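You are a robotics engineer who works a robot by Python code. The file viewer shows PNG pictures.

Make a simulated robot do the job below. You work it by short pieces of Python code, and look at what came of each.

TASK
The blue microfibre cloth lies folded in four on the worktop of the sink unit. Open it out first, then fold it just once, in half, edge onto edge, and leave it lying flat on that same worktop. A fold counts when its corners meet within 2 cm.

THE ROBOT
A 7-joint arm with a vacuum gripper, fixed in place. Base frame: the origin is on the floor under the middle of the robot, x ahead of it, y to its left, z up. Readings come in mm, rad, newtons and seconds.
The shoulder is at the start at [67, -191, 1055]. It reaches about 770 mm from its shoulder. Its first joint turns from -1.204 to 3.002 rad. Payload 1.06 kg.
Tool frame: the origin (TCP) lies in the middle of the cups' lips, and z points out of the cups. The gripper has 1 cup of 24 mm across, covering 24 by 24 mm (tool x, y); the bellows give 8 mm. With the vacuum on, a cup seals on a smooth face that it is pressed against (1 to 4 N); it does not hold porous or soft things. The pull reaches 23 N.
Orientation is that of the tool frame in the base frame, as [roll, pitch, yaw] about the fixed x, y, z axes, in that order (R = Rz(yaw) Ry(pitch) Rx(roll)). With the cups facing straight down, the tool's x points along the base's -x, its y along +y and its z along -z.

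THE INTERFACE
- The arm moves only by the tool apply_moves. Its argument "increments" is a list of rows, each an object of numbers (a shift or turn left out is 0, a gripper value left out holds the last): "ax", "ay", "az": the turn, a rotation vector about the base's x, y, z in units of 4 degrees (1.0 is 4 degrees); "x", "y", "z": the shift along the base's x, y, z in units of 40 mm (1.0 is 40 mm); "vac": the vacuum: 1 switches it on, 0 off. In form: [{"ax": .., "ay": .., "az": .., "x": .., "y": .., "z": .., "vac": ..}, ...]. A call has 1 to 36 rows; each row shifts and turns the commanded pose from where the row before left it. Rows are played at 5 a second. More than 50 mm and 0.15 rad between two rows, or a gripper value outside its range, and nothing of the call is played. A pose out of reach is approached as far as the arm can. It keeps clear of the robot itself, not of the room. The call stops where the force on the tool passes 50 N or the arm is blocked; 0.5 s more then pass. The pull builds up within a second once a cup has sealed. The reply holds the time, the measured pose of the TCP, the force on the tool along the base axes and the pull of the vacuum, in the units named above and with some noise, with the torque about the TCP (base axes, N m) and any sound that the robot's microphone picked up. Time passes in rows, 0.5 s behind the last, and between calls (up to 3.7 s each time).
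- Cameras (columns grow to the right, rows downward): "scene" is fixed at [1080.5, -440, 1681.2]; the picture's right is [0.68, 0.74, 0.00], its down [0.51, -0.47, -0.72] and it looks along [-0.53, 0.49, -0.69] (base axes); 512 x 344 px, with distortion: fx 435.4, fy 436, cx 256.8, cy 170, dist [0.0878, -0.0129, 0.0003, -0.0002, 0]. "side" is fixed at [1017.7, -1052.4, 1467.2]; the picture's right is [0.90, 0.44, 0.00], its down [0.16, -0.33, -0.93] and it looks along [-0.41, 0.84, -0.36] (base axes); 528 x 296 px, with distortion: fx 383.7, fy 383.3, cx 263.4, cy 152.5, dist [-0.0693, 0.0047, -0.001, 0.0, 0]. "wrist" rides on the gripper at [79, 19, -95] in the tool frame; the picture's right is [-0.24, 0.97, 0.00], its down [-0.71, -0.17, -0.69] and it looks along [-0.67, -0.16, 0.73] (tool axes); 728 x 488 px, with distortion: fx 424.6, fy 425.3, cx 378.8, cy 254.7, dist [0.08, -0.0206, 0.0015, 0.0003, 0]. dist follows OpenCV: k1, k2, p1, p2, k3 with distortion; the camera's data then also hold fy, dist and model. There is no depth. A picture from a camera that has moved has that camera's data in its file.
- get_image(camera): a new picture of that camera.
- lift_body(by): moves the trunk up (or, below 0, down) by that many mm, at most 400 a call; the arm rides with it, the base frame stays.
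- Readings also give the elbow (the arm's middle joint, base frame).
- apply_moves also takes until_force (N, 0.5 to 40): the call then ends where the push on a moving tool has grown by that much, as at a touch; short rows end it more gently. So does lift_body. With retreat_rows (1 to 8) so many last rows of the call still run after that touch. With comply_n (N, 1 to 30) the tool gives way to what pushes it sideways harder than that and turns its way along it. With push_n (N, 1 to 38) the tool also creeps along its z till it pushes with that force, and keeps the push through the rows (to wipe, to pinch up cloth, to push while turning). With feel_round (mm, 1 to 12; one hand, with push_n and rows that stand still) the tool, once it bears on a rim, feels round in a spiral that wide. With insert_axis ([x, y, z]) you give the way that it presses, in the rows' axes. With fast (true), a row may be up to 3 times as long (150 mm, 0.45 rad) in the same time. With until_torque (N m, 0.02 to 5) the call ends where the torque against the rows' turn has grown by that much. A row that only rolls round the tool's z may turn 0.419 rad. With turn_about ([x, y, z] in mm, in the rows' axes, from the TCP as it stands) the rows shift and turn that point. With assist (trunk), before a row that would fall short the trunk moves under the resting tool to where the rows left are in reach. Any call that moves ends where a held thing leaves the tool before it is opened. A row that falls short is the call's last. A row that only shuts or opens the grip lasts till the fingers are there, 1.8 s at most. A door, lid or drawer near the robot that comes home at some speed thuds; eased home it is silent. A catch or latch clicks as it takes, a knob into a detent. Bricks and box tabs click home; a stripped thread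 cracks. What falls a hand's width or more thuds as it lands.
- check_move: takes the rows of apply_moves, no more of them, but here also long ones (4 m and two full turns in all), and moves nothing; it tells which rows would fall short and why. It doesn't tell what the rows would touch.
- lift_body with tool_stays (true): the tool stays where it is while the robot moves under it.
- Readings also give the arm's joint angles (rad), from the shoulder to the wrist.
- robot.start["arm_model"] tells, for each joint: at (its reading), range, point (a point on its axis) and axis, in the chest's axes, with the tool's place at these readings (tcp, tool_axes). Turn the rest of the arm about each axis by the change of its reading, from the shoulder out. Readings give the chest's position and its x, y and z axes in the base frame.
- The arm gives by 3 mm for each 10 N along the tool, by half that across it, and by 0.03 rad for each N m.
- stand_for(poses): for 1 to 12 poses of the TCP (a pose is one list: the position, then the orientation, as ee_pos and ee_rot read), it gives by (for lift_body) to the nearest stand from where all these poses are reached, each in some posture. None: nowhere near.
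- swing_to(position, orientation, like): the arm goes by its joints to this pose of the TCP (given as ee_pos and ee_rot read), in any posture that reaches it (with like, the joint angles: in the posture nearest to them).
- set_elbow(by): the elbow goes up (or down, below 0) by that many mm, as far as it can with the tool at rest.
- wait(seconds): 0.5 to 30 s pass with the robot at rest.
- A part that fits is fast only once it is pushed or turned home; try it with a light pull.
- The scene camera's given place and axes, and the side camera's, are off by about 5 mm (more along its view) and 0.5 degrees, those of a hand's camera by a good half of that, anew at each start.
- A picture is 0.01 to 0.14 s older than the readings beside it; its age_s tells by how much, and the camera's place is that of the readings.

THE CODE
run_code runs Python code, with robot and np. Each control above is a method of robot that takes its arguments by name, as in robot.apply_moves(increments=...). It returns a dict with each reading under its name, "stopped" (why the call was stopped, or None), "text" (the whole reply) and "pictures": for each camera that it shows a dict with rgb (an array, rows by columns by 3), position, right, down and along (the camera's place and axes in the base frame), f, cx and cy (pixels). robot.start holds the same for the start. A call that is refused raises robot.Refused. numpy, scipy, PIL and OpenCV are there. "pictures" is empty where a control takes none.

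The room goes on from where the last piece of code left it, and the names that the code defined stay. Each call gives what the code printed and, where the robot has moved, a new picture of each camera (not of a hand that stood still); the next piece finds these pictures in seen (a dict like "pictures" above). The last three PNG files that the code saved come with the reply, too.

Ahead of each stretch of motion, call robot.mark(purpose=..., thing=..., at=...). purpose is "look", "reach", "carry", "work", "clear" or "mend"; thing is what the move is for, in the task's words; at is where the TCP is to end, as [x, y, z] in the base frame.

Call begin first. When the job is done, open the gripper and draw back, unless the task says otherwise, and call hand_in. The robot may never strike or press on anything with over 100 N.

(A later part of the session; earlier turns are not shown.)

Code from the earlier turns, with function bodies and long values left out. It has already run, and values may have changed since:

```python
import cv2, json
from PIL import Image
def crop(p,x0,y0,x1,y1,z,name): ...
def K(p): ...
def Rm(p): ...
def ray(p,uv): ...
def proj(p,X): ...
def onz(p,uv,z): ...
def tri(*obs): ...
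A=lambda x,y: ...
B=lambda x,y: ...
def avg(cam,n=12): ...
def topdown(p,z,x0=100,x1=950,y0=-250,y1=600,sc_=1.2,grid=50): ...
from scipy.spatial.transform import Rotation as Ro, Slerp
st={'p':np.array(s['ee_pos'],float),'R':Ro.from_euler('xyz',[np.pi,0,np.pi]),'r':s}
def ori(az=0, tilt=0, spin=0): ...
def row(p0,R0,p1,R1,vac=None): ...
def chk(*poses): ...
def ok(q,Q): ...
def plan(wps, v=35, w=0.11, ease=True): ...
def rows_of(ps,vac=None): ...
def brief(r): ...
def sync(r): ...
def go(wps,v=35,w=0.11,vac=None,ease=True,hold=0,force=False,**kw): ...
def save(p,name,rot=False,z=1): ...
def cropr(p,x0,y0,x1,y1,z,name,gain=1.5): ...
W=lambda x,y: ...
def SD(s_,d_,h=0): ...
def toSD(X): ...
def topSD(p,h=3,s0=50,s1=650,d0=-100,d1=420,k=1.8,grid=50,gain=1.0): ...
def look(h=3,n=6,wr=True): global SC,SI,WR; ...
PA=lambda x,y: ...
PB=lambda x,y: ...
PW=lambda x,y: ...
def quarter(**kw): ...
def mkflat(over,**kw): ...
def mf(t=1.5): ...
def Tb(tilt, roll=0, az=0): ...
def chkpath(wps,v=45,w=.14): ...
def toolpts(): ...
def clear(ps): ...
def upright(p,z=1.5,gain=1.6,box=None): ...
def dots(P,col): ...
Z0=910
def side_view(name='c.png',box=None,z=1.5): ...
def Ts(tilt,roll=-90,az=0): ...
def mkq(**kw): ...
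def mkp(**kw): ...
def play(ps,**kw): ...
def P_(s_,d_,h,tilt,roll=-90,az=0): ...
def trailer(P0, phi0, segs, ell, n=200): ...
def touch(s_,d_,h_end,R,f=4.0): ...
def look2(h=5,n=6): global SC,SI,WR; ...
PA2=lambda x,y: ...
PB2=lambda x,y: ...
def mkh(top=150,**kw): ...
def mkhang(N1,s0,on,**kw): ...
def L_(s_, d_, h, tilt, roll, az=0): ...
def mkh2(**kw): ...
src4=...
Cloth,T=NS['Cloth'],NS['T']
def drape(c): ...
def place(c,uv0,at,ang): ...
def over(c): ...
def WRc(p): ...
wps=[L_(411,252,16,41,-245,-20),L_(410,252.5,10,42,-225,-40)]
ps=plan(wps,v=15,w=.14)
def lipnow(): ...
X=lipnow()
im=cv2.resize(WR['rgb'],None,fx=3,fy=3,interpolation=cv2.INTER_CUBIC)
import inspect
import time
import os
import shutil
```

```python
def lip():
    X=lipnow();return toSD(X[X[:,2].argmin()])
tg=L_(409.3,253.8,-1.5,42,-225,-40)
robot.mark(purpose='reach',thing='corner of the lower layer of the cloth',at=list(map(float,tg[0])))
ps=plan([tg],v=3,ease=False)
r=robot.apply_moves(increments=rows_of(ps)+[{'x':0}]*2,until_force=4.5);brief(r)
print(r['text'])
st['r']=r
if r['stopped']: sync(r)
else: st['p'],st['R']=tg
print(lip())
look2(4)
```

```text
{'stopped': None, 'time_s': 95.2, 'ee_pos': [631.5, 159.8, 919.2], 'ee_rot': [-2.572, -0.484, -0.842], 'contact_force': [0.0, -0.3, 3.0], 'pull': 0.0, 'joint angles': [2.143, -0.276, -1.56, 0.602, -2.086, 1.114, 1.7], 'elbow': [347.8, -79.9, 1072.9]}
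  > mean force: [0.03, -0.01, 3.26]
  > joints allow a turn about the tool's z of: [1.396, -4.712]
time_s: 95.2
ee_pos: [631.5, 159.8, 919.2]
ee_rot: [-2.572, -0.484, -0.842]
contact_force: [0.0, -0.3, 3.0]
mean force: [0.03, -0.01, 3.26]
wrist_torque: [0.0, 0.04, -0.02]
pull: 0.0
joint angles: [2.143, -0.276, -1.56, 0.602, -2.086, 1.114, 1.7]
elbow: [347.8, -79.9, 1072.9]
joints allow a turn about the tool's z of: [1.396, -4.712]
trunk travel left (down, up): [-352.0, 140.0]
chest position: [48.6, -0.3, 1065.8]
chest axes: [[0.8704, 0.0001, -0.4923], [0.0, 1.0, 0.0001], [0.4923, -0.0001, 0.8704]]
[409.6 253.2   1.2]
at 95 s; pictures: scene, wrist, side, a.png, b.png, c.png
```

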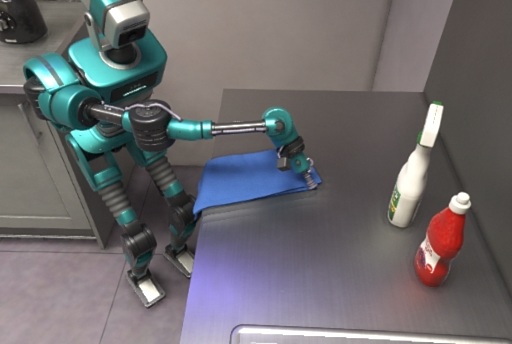

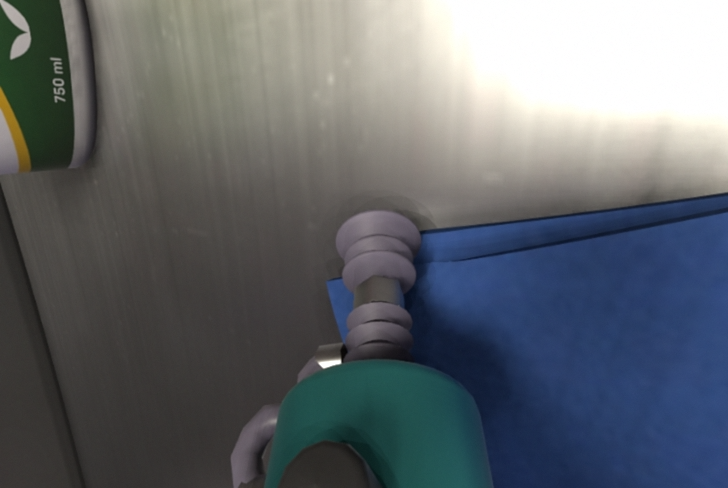

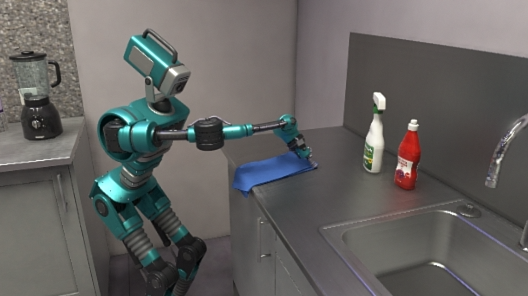

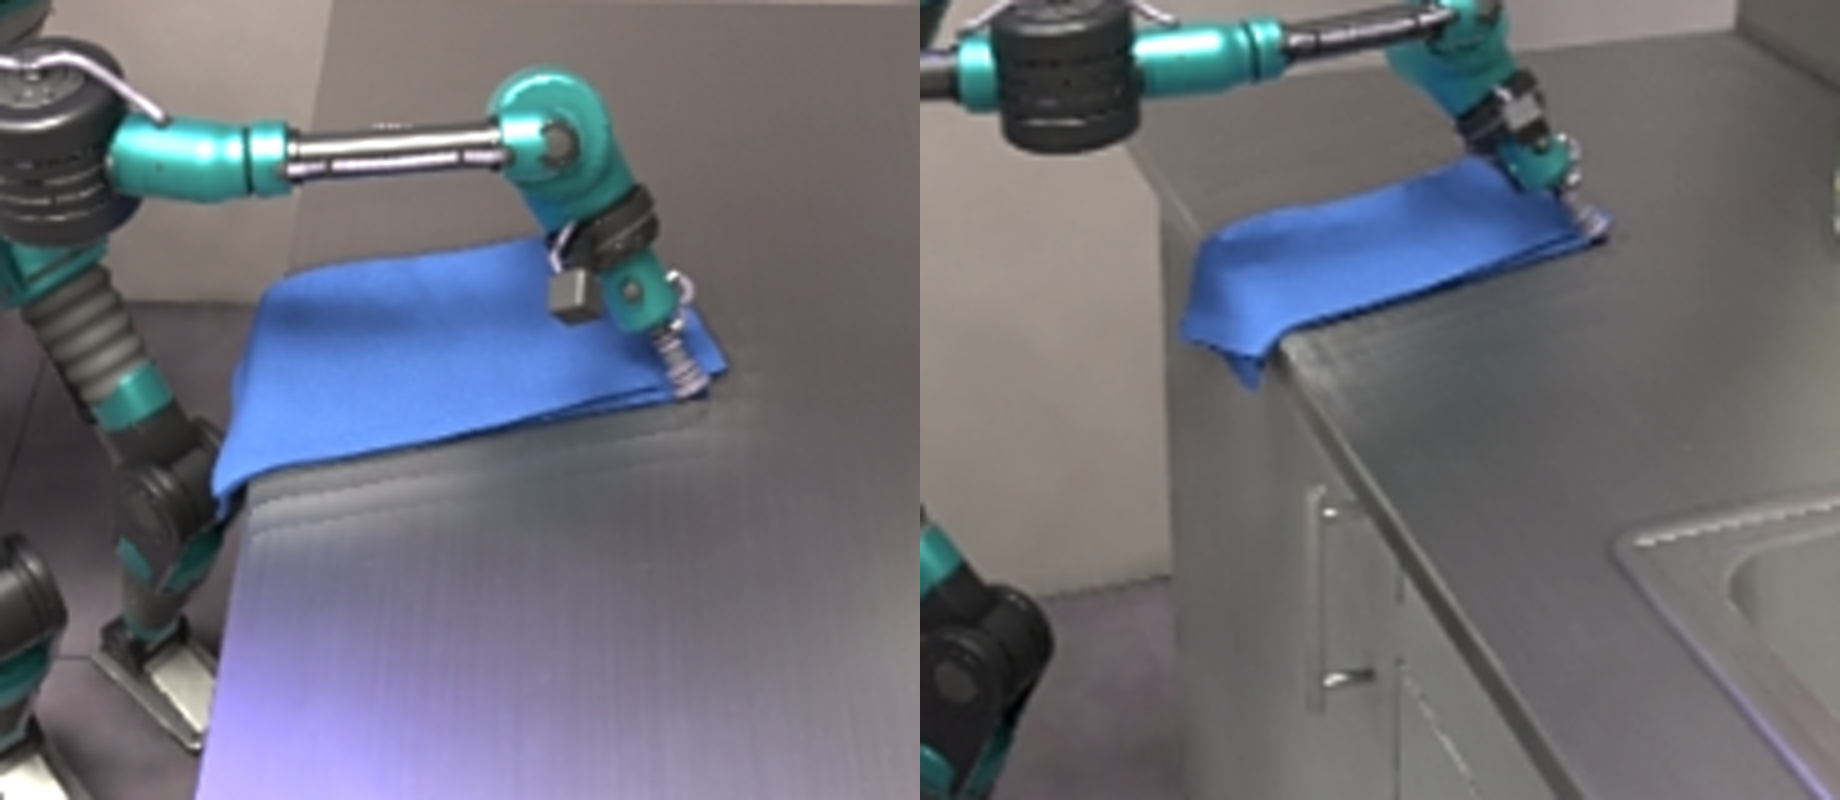

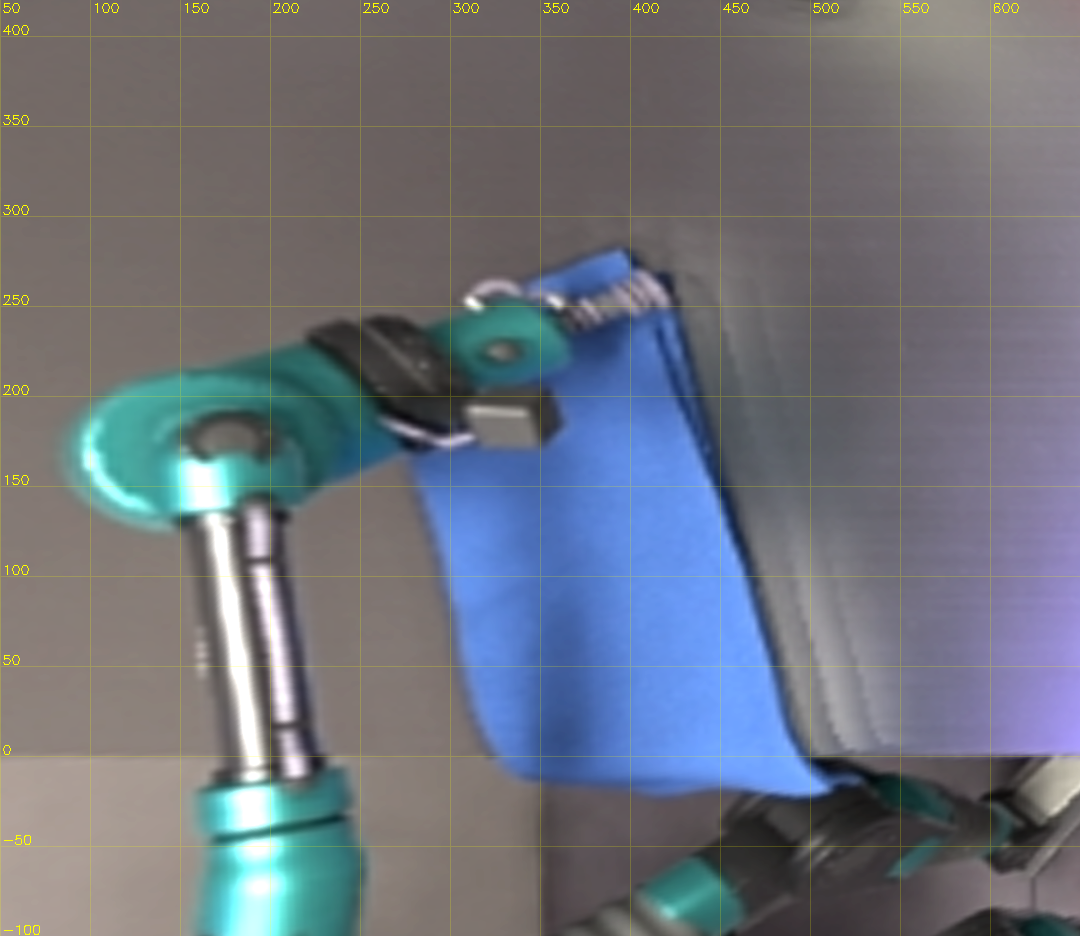

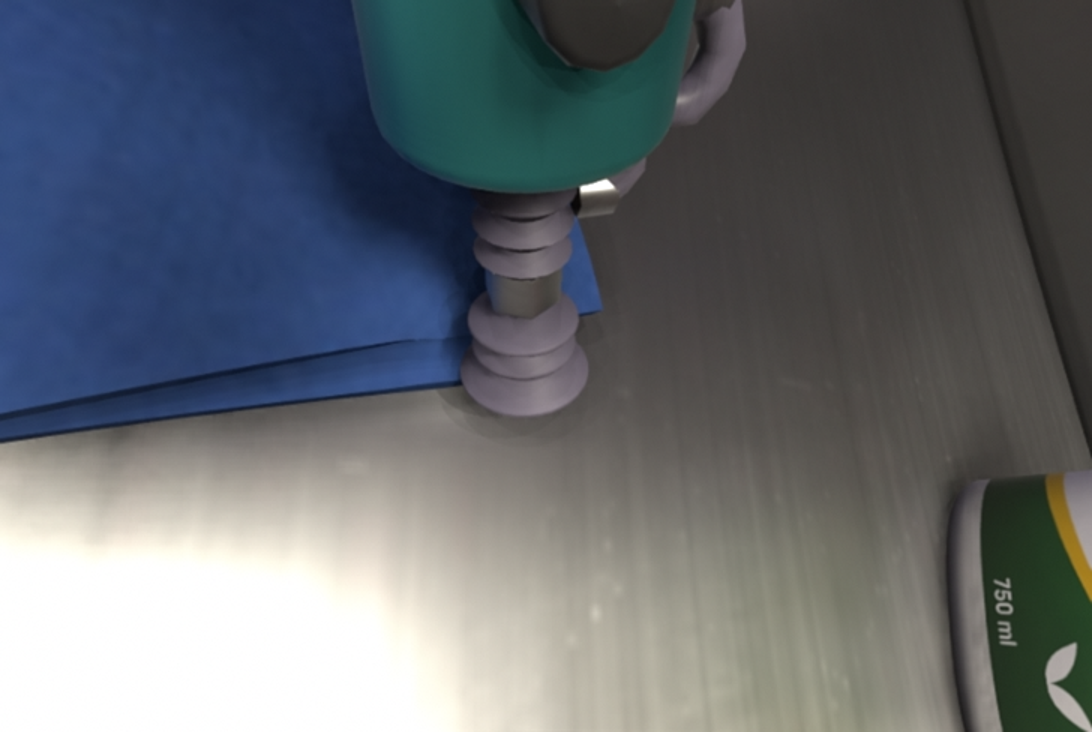

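```python
WR=avg('wrist',10)
im=WR['rgb'][::-1,::-1].astype(float)
crop=im[170:300,230:430]
crop=np.clip((crop/255)**0.7*255*1.3,0,255).astype('u1')
Image.fromarray(cv2.resize(crop,None,fx=7,fy=7,interpolation=cv2.INTER_CUBIC)).save('c.png')
SI=avg('side',16);SC=avg('scene',16)
a=cv2.resize(np.clip(SC['rgb'][160:205,280:335]*1.4,0,255).astype('u1'),(880,720),interpolation=cv2.INTER_CUBIC)
b=cv2.resize(np.clip(SI['rgb'][145:181,285:329]*1.4,0,255).astype('u1'),(880,720),interpolation=cv2.INTER_CUBIC)
Image.fromarray(np.hstack([a,b])).save('a.png')
```

```text
at 95 s; pictures: c.png, a.png
```

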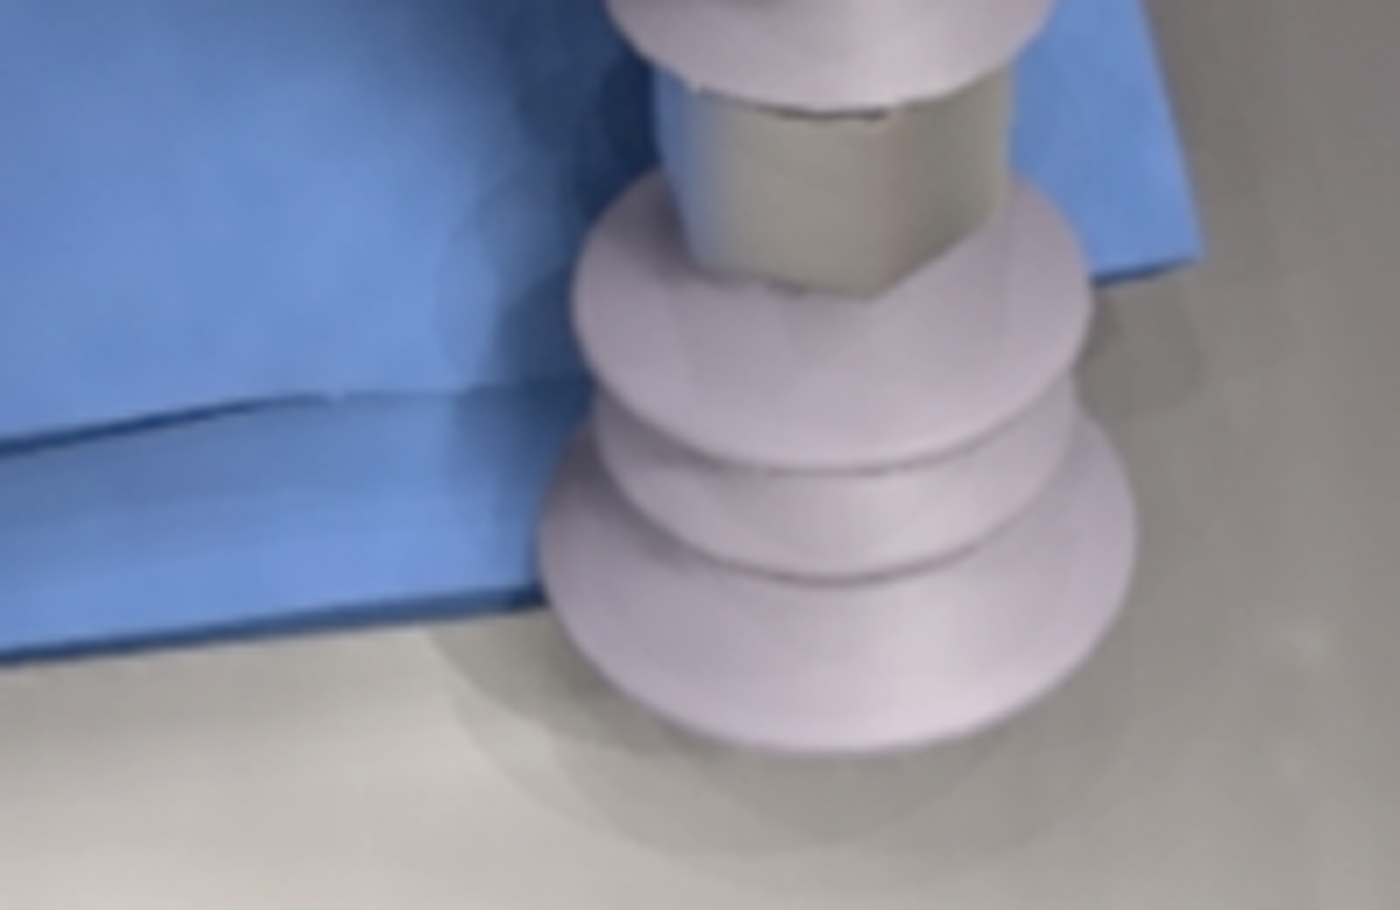

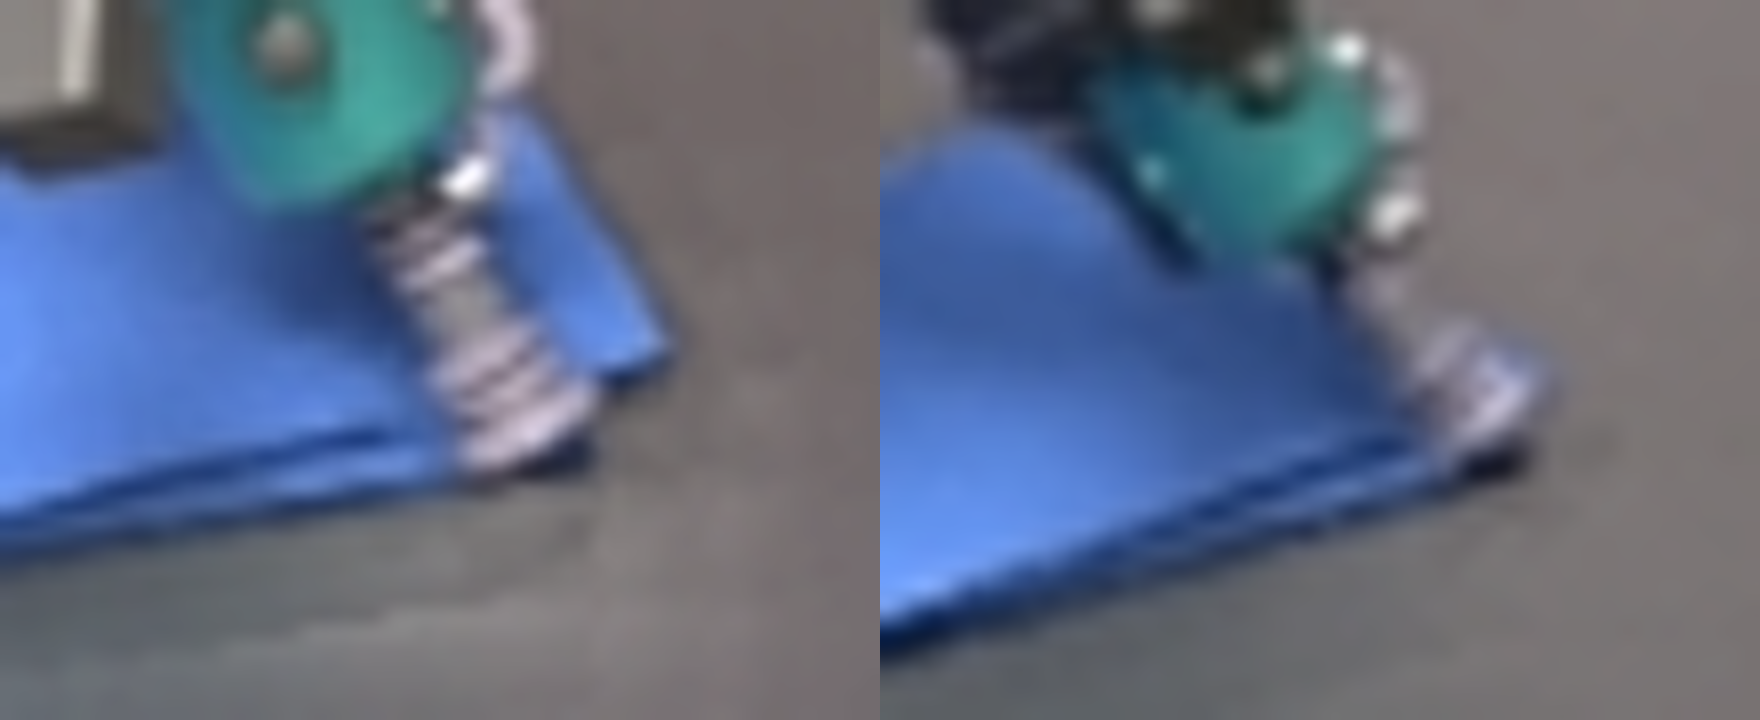

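```python
tg=L_(412.2,254.8,-2.5,42,-225,-40)
robot.mark(purpose='mend',thing='corner of the lower layer of the cloth',at=list(map(float,tg[0])))
ps=[L_(409.0,253.4,3,42,-225,-40),L_(409.3,253,6.5,42,-225,-40),L_(410.6,252.9,6.5,42,-225,-40),L_(410.6,252.9,4.5,42,-225,-40),L_(410.6,252.9,2.5,42,-225,-40),L_(411.4,253.9,0,42,-225,-40),tg,tg,tg]
r=play(ps)
print(lip())
def zoomw(name='c.png',box=(150,320,200,460),z=5):
    global WR
    WR=avg('wrist',8);im=WR['rgb'][::-1,::-1].astype(float)
    crop=np.clip((im[box[0]:box[1],box[2]:box[3]]/255)**0.7*255*1.3,0,255).astype('u1')
    Image.fromarray(cv2.resize(crop,None,fx=z,fy=z,interpolation=cv2.INTER_CUBIC)).save(name)
zoomw();W0=WR
SI=avg('side',16);SC=avg('scene',16)
a=cv2.resize(np.clip(SC['rgb'][160:205,280:335]*1.4,0,255).astype('u1'),(880,720),interpolation=cv2.INTER_CUBIC)
b=cv2.resize(np.clip(SI['rgb'][145:181,285:329]*1.4,0,255).astype('u1'),(880,720),interpolation=cv2.INTER_CUBIC)
Image.fromarray(np.hstack([a,b])).save('a.png')
```

```text
{'stopped': None, 'time_s': 97.1, 'ee_pos': [633.1, 158.0, 918.0], 'ee_rot': [-2.572, -0.484, -0.842], 'contact_force': [-0.2, -0.8, 3.0], 'pull': 0.1, 'joint angles': [2.14, -0.274, -1.559, 0.595, -2.086, 1.108, 1.693], 'elbow': [350.1, -84.4, 1073.6]}
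  > mean force: [-0.09, -0.56, 3.32]
  > joints allow a turn about the tool's z of: [1.396, -4.712]
at [417.3 260.3   8. ]
[412. 253.   0.]
at 97 s; pictures: scene, wrist, side, c.png, a.png
```

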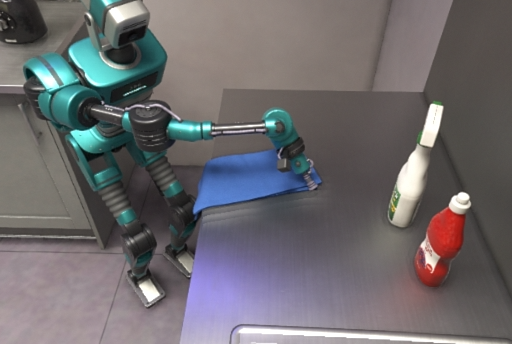

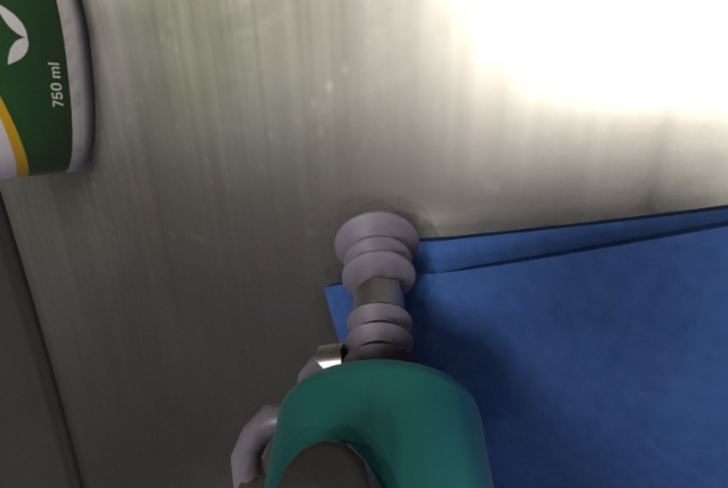

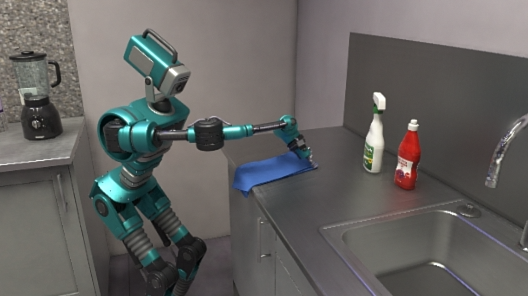

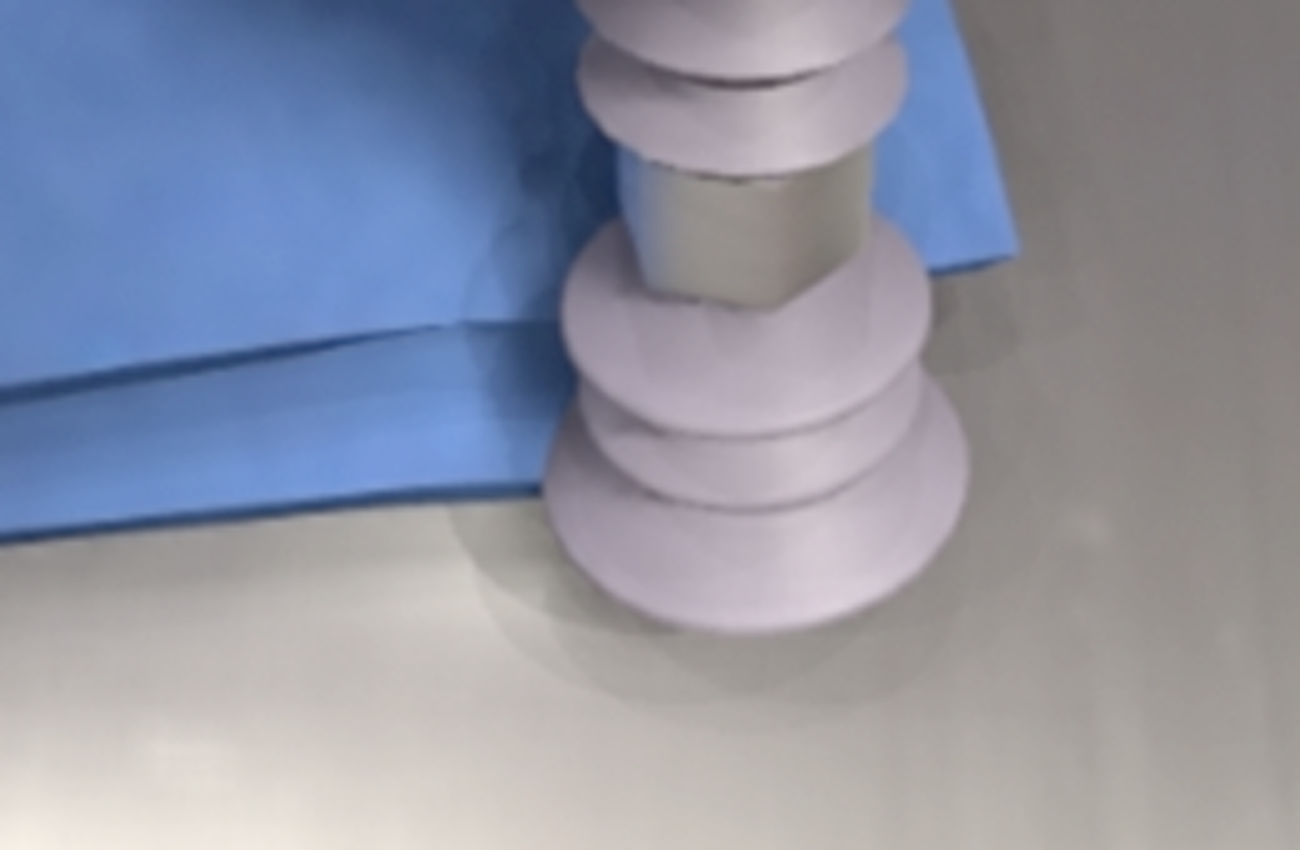

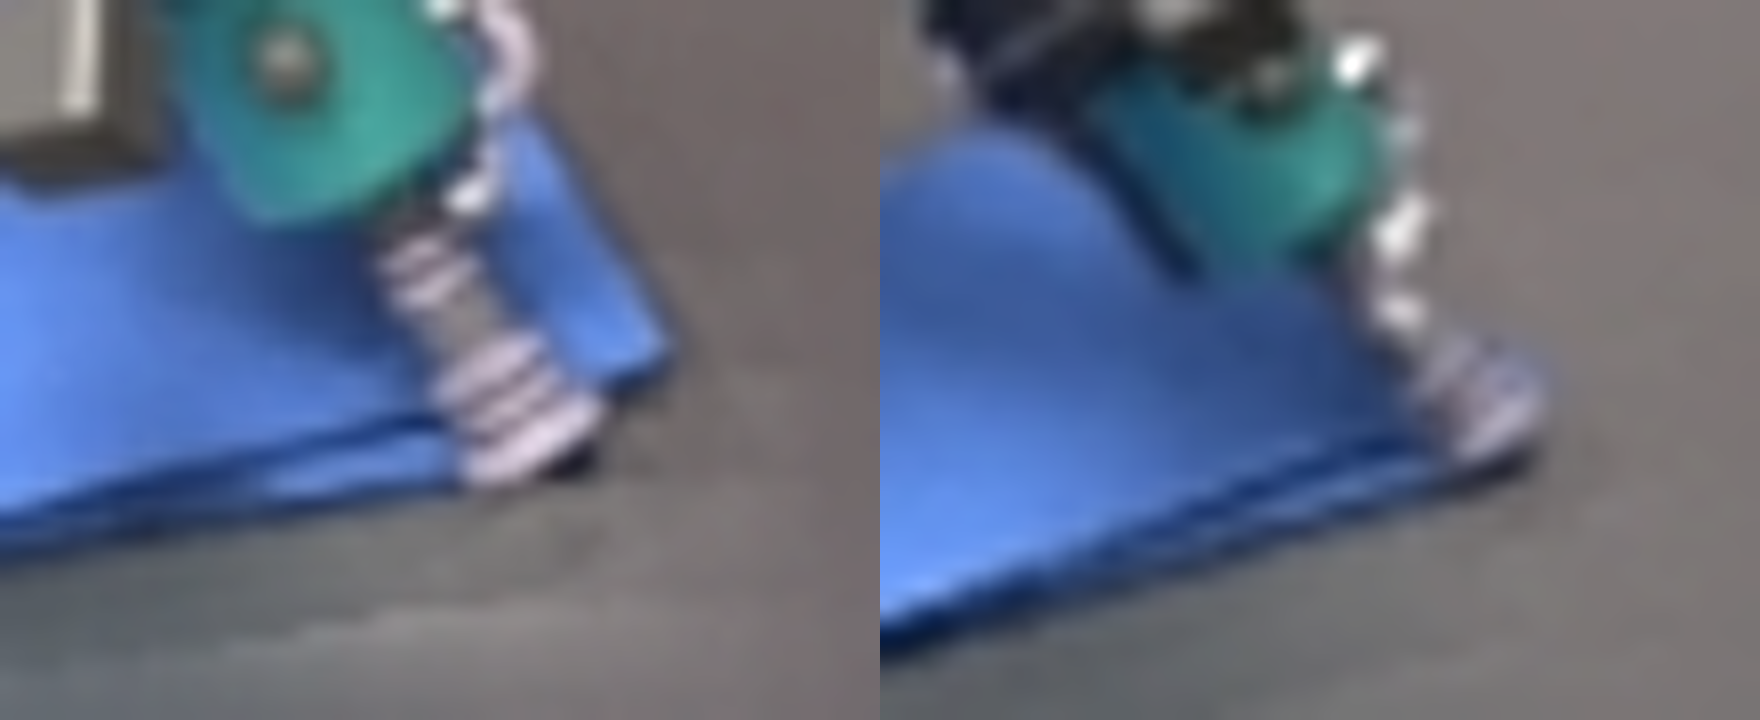

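```python
print('cam',toSD(WR['position']))
def wz(u,v,box=(150,320,200,460),z=5):
    x=box[2]+(u+.5)/z-.5;y=box[0]+(v+.5)/z-.5
    return np.array([727-x,487-y])
for nm,pts,h in [('top edge',[(0,388),(200,358),(440,325),(560,320),(930,265),(1018,252)],8),('top edge bottom',[(0,405),(200,372),(300,355)],4),('low edge top',[(0,530),(200,510),(420,485),(540,482)],4),('low edge bot',[(0,545),(200,525),(420,500),(540,495)],0)]:
    print(nm,[toSD(onz(WR,wz(*q),Z0+h))[:2].tolist() for q in pts])
# cup lip in picture vs projection
R=Ro.from_euler('xyz',st['r']['ee_rot']);p=np.array(st['r']['ee_pos'])
an=np.linspace(0,2*np.pi,73)
for c in (0,2,4,6):
    X=R.apply(np.stack([12*np.cos(an),12*np.sin(an),0*an-c],1))+p;u=proj(WR,X)
    U=((727-u[:,0])-200+.5)*5;V=((487-u[:,1])-150+.5)*5
    print(c,U.min().round(),U.max().round(),V.max().round(),toSD(X[X[:,2].argmin()]))
```

```text
cam [451.8 192.9 105. ]
top edge [[419.1, 219.2], [415.8, 228.6], [411.3, 241.7], [409.5, 249.1], [400.1, 276.6], [397.4, 284.4]]
top edge bottom [[418.6, 220.4], [415.0, 230.1], [413.0, 235.5]]
low edge top [[424.7, 220.9], [422.3, 230.6], [419.1, 242.8], [417.8, 250.3]]
low edge bot [[424.4, 222.1], [422.0, 232.2], [418.7, 244.8], [417.2, 252.5]]
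0 518.0 934.0 650.0 [411.5 253.5   0. ]
2 515.0 936.0 628.0 [410.6 252.4   1.5]
4 513.0 938.0 605.0 [409.8 251.4   3. ]
6 510.0 940.0 581.0 [409.  250.4   4.5]
at 97 s; pictures: none, as the robot has not moved
```

```python
wps=[L_(396,240,-2.8,36,-225,-37),L_(378,218,-3.0,27,-225,-34),L_(362,190,-3.2,15,-225,-31)]
robot.mark(purpose='work',thing='open out the cloth',at=list(map(float,wps[-1][0])))
print(chkpath(wps))
ps=plan(wps,v=11,w=.08)
print(len(ps),clear(ps))
r=play(ps+[ps[-1]]*2)
print(lip())
look2(4);zoomw()
```

```text
every row is in reach
9 (-229.7, 0, [-12.0, 0.0, 0.0])
{'stopped': None, 'time_s': 99.6, 'ee_pos': [553.8, 150.5, 912.2], 'ee_rot': [-2.95, -0.174, -0.559], 'contact_force': [0.9, -0.1, 3.9], 'pull': 0.1, 'joint angles': [2.121, -0.227, -1.435, 0.649, -1.798, 1.461, 1.415], 'elbow': [350.5, -95.7, 1073.4]}
  > mean force: [1.01, -0.08, 2.68]
  > joints allow a turn about the tool's z of: [1.571, -4.363]
at [366.5 198.9   2.2]
[361.1 188.7  -0.9]
at 100 s; pictures: scene, wrist, side, a.png, b.png, c.png
```

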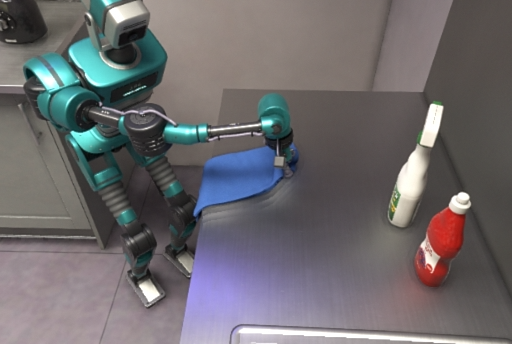

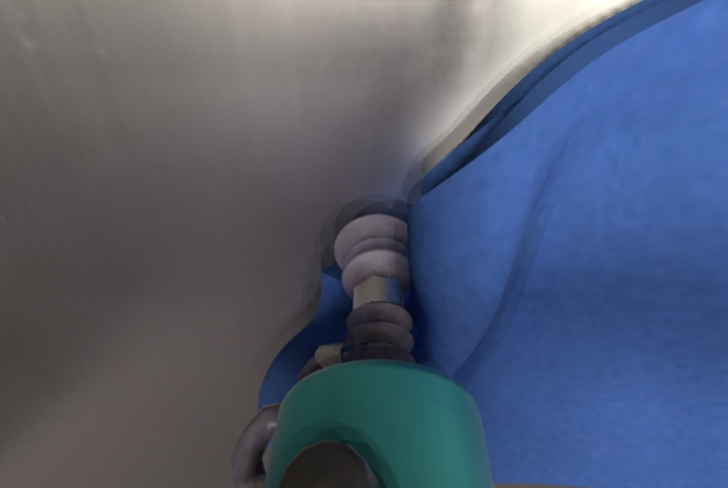

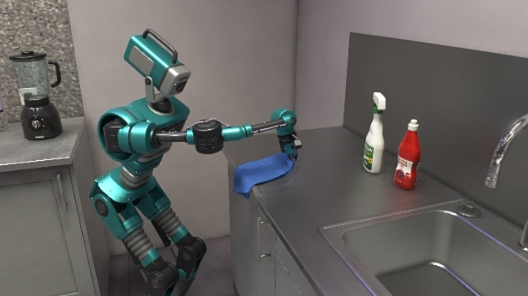

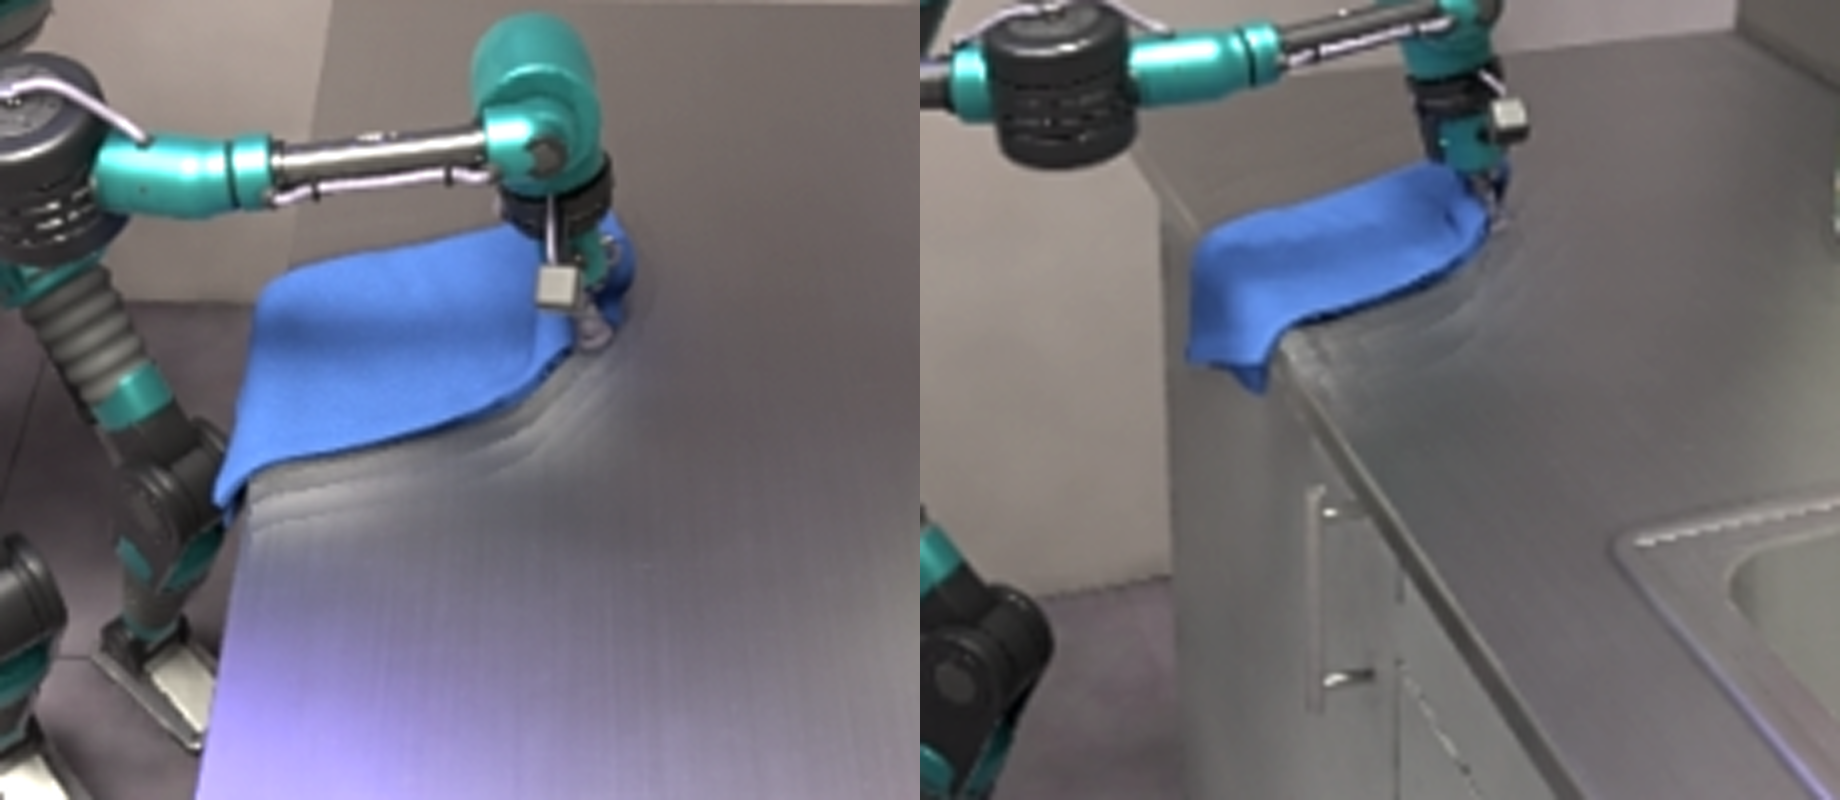

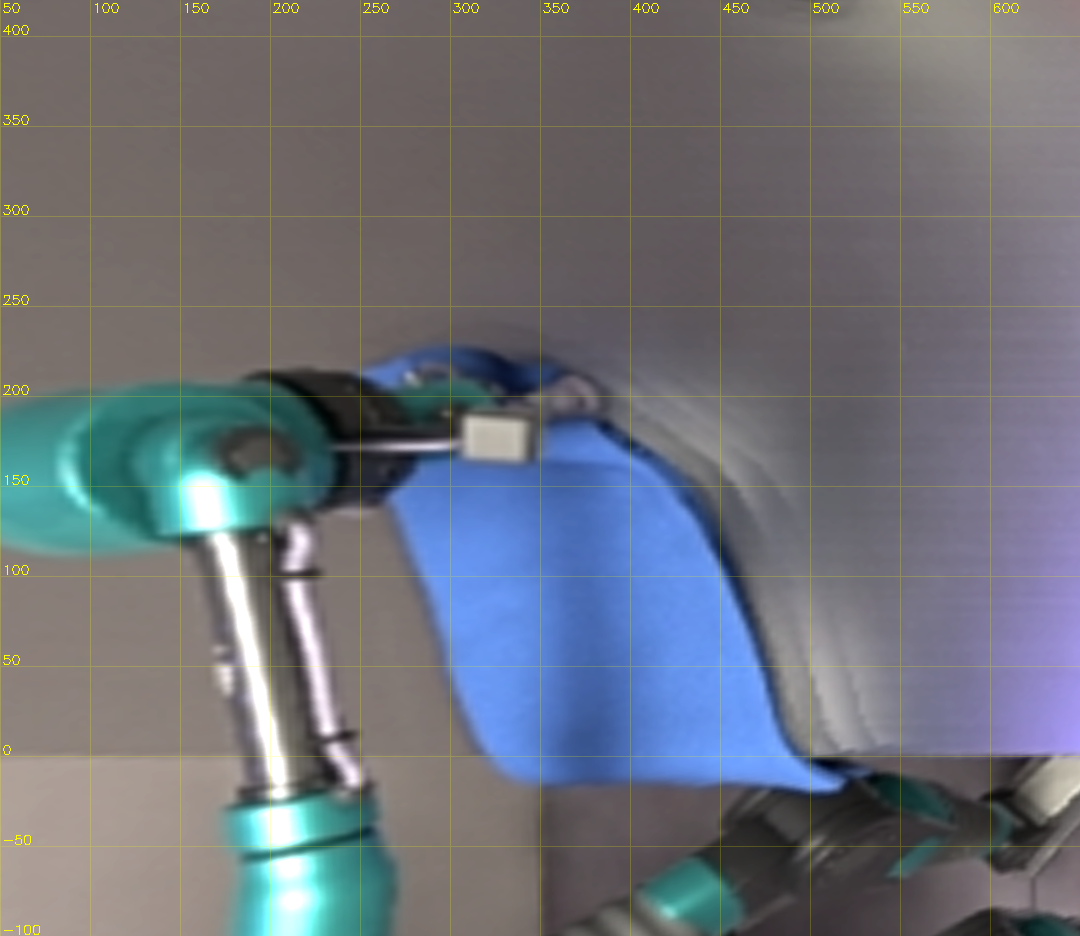

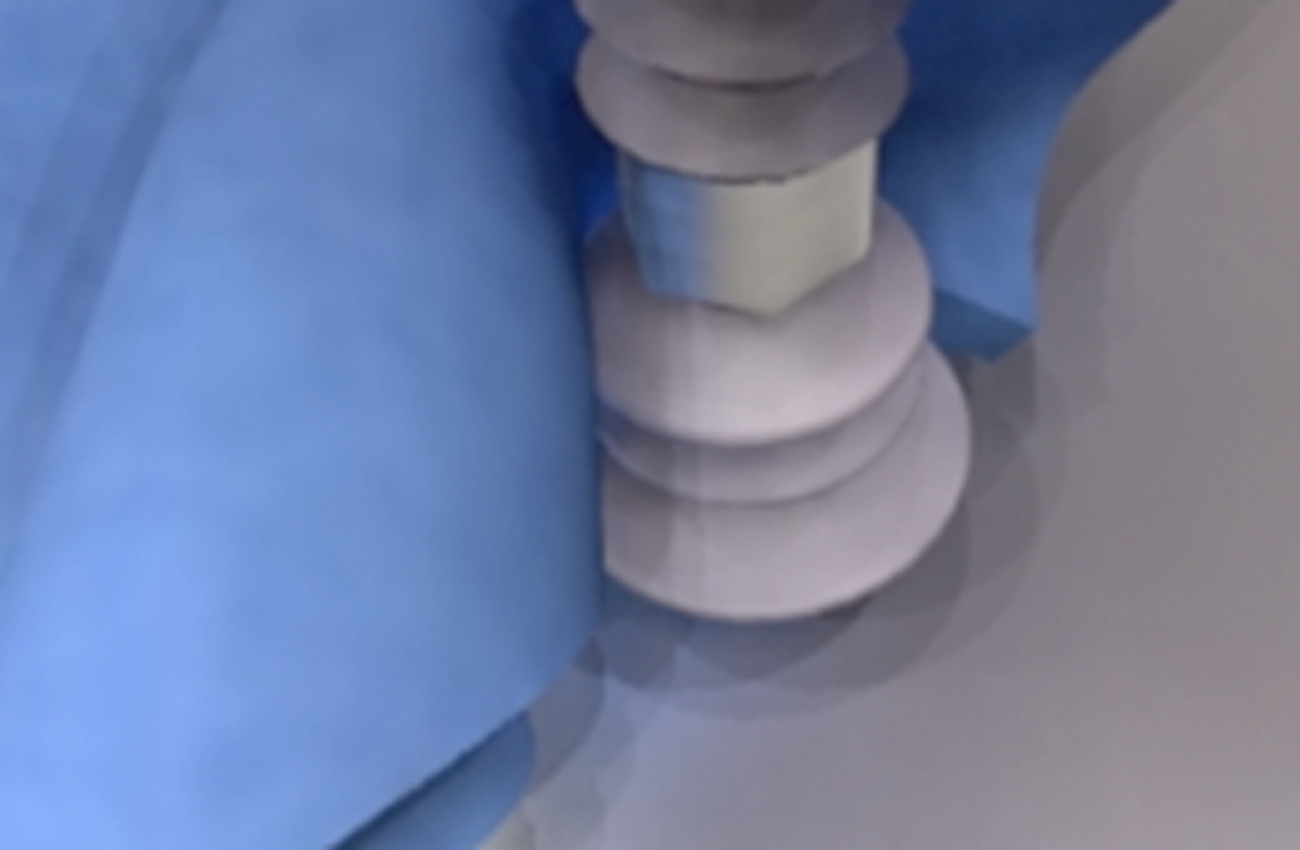

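```python
def drape2(c):
    y=c.x[...,1].copy();z=c.x[...,2].copy();r=10+z;k=y<10;a=np.clip((10-y)/14,0,1.4);rest=np.maximum(10-y-14*1.4,0)
    c.x[...,1]=np.where(k,10-r*np.sin(a)-rest*np.cos(1.4),y);c.x[...,2]=np.where(k,-10+r*np.cos(a)-rest*np.sin(1.4),z)
def mknow(Lg=12,mt=.33,mc=1.,head=15.,A=(414,270),skew=3.0):
    c=Cloth(N=17,L=320,th=4.4,mt=mt,mc=mc,mu=1.6,shear=1,dt=.0014,Lg=Lg)
    a=np.radians(skew);R2=np.array([[np.cos(a),-np.sin(a)],[np.sin(a),np.cos(a)]])
    c.x[...,:2]=(c.uv-160)@R2   # cloth turned cw by skew against the fold line x=const
    c.fold(0,-1.5,6,-1)
    a=np.radians(head+skew);R2=np.array([[np.cos(a),-np.sin(a)],[np.sin(a),np.cos(a)]])
    c.x[...,:2]=(c.x[...,:2]-c.x[-1,-1,:2])@R2.T+A
    drape2(c);c.move(t=.4,snap=0);return c
c=mknow();print(c.corners(),c.x[8,-1].round(),c.x[8,0].round())
def pin1(c,idx):
    k=np.array(idx);X=c.x.reshape(-1,3);c.pin=(k,(X[k]-c.p)@c.R.as_matrix())
import copy
c.put(np.r_[c.x[-1,-2,:2],3],Ts(0,-225,-40));pin1(c,[16*17+15,16*17+16])
t0=time.time()
p0=c.p.copy()
c.snap()
c.move(p0+[-16,-15,0],Ts(0,-225,-37),v=70);c.move(p0+[-34,-37,0],Ts(0,-225,-34),v=70);c.move(p0+[-50,-64,0],Ts(0,-225,-31),v=70);c.move(t=.4)
print(time.time()-t0,c.corners(),c.x[...,2].max())
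cS=copy.deepcopy(c)
Image.fromarray(c.sheet(views=((-25,30),(-90,89.9)),n=5,W=360,c=(380,100,-20),k=.8)).save('a.png')
```

```text
[[498.  -9. -28.]
 [399. 269.   6.]
 [496.  -2. -41.]
 [412. 270.   2.]] [258. 226.   3.] [349. -21. -80.]
2.5203707218170166 [[488.  -5. -97.]
 [347. 189.   7.]
 [497.  -1. -91.]
 [359. 205.   2.]] 33.848136586851055
at 100 s; pictures: a.png
```

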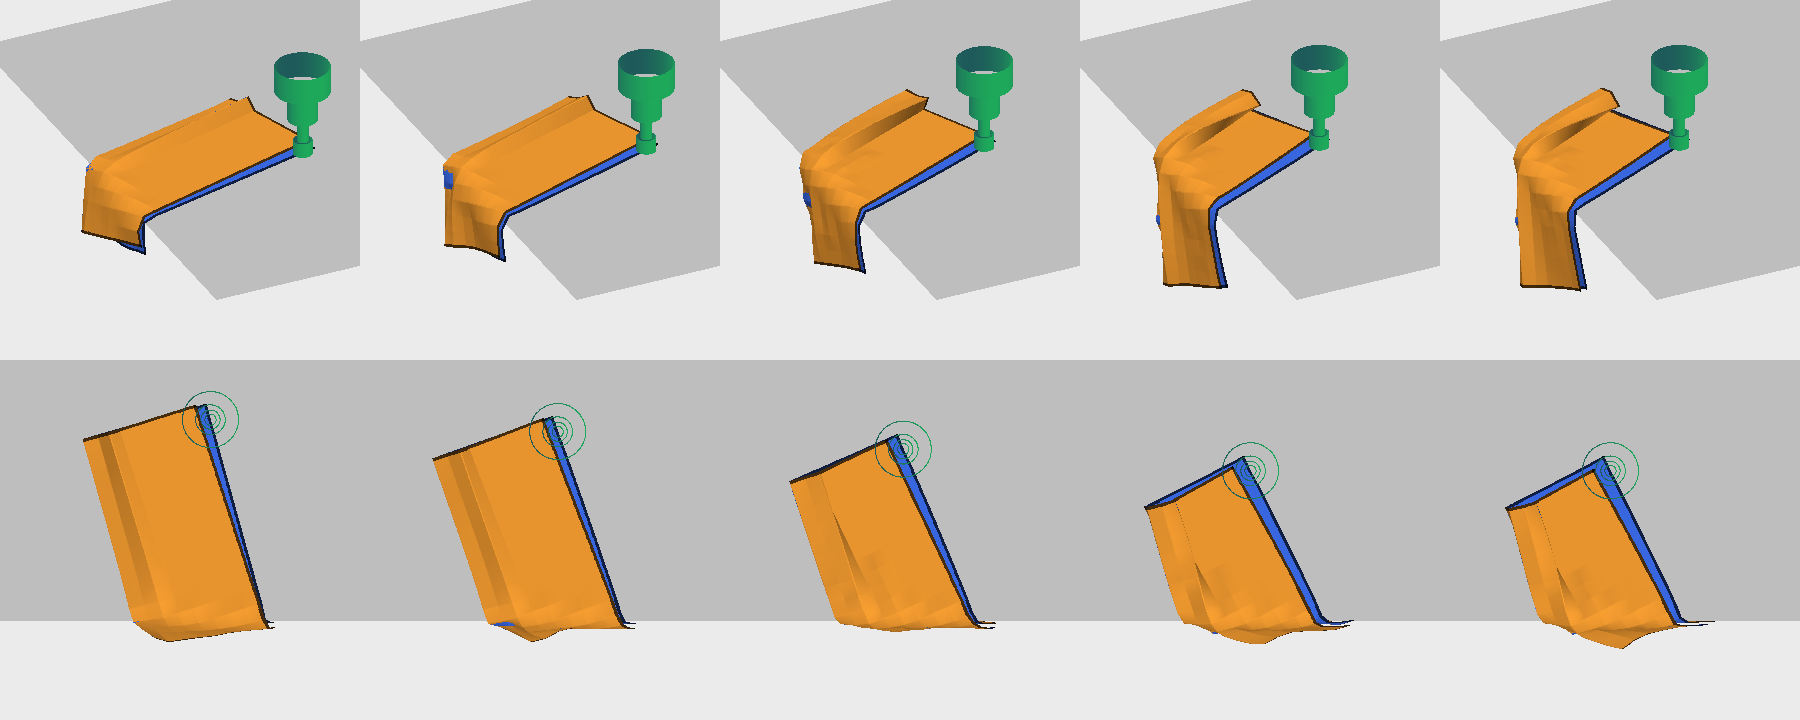

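```python
def replay(**kw):
    c=mknow(**kw)
    c.put(np.r_[c.x[-1,-2,:2],3],Ts(0,-225,-40));pin1(c,[16*17+15,16*17+16]);p0=c.p.copy();c.snap()
    c.move(p0+[-16,-15,0],Ts(0,-225,-37),v=70);c.move(p0+[-34,-37,0],Ts(0,-225,-34),v=70);c.move(p0+[-50,-64,0],Ts(0,-225,-31),v=70);c.move(t=.4)
    print(kw,c.corners().tolist(),c.x[...,2].max().round());return c
cs=[replay(Lg=9,mt=.4),replay(Lg=12,mt=.5),replay(Lg=9,mt=.6),replay(Lg=12,mt=.7),replay(Lg=7,mt=.4)]
Image.fromarray(np.vstack([np.hstack([c.draw(c.frames[-1],v,W=360,c=(380,100,-20),k=.8) for c in cs]) for v in((-25,30),(-90,89.9))])).save('a.png')
look2(4) if False else None
Image.fromarray(np.clip((WR['rgb'][::-1,::-1]/255.)**.7*255*1.3,0,255).astype('u1')).resize((1456,976),Image.BICUBIC).save('c.png')
```

```text
{'Lg': 9, 'mt': 0.4} [[475.0, -9.0, -119.0], [377.0, 185.0, 2.0], [499.0, 2.0, -87.0], [359.0, 206.0, 2.0]] 33.0
{'Lg': 12, 'mt': 0.5} [[473.0, -5.0, -119.0], [354.0, 179.0, 7.0], [501.0, -9.0, -85.0], [359.0, 207.0, 2.0]] 45.0
{'Lg': 9, 'mt': 0.6} [[475.0, -5.0, -124.0], [385.0, 181.0, 4.0], [506.0, -6.0, -80.0], [359.0, 207.0, 2.0]] 34.0
{'Lg': 12, 'mt': 0.7} [[475.0, -5.0, -116.0], [355.0, 181.0, 7.0], [505.0, -4.0, -80.0], [359.0, 207.0, 2.0]] 40.0
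{'Lg': 7, 'mt': 0.4} [[474.0, -8.0, -123.0], [382.0, 182.0, 3.0], [499.0, 4.0, -88.0], [359.0, 206.0, 2.0]] 33.0
at 100 s; pictures: a.png, c.png
```

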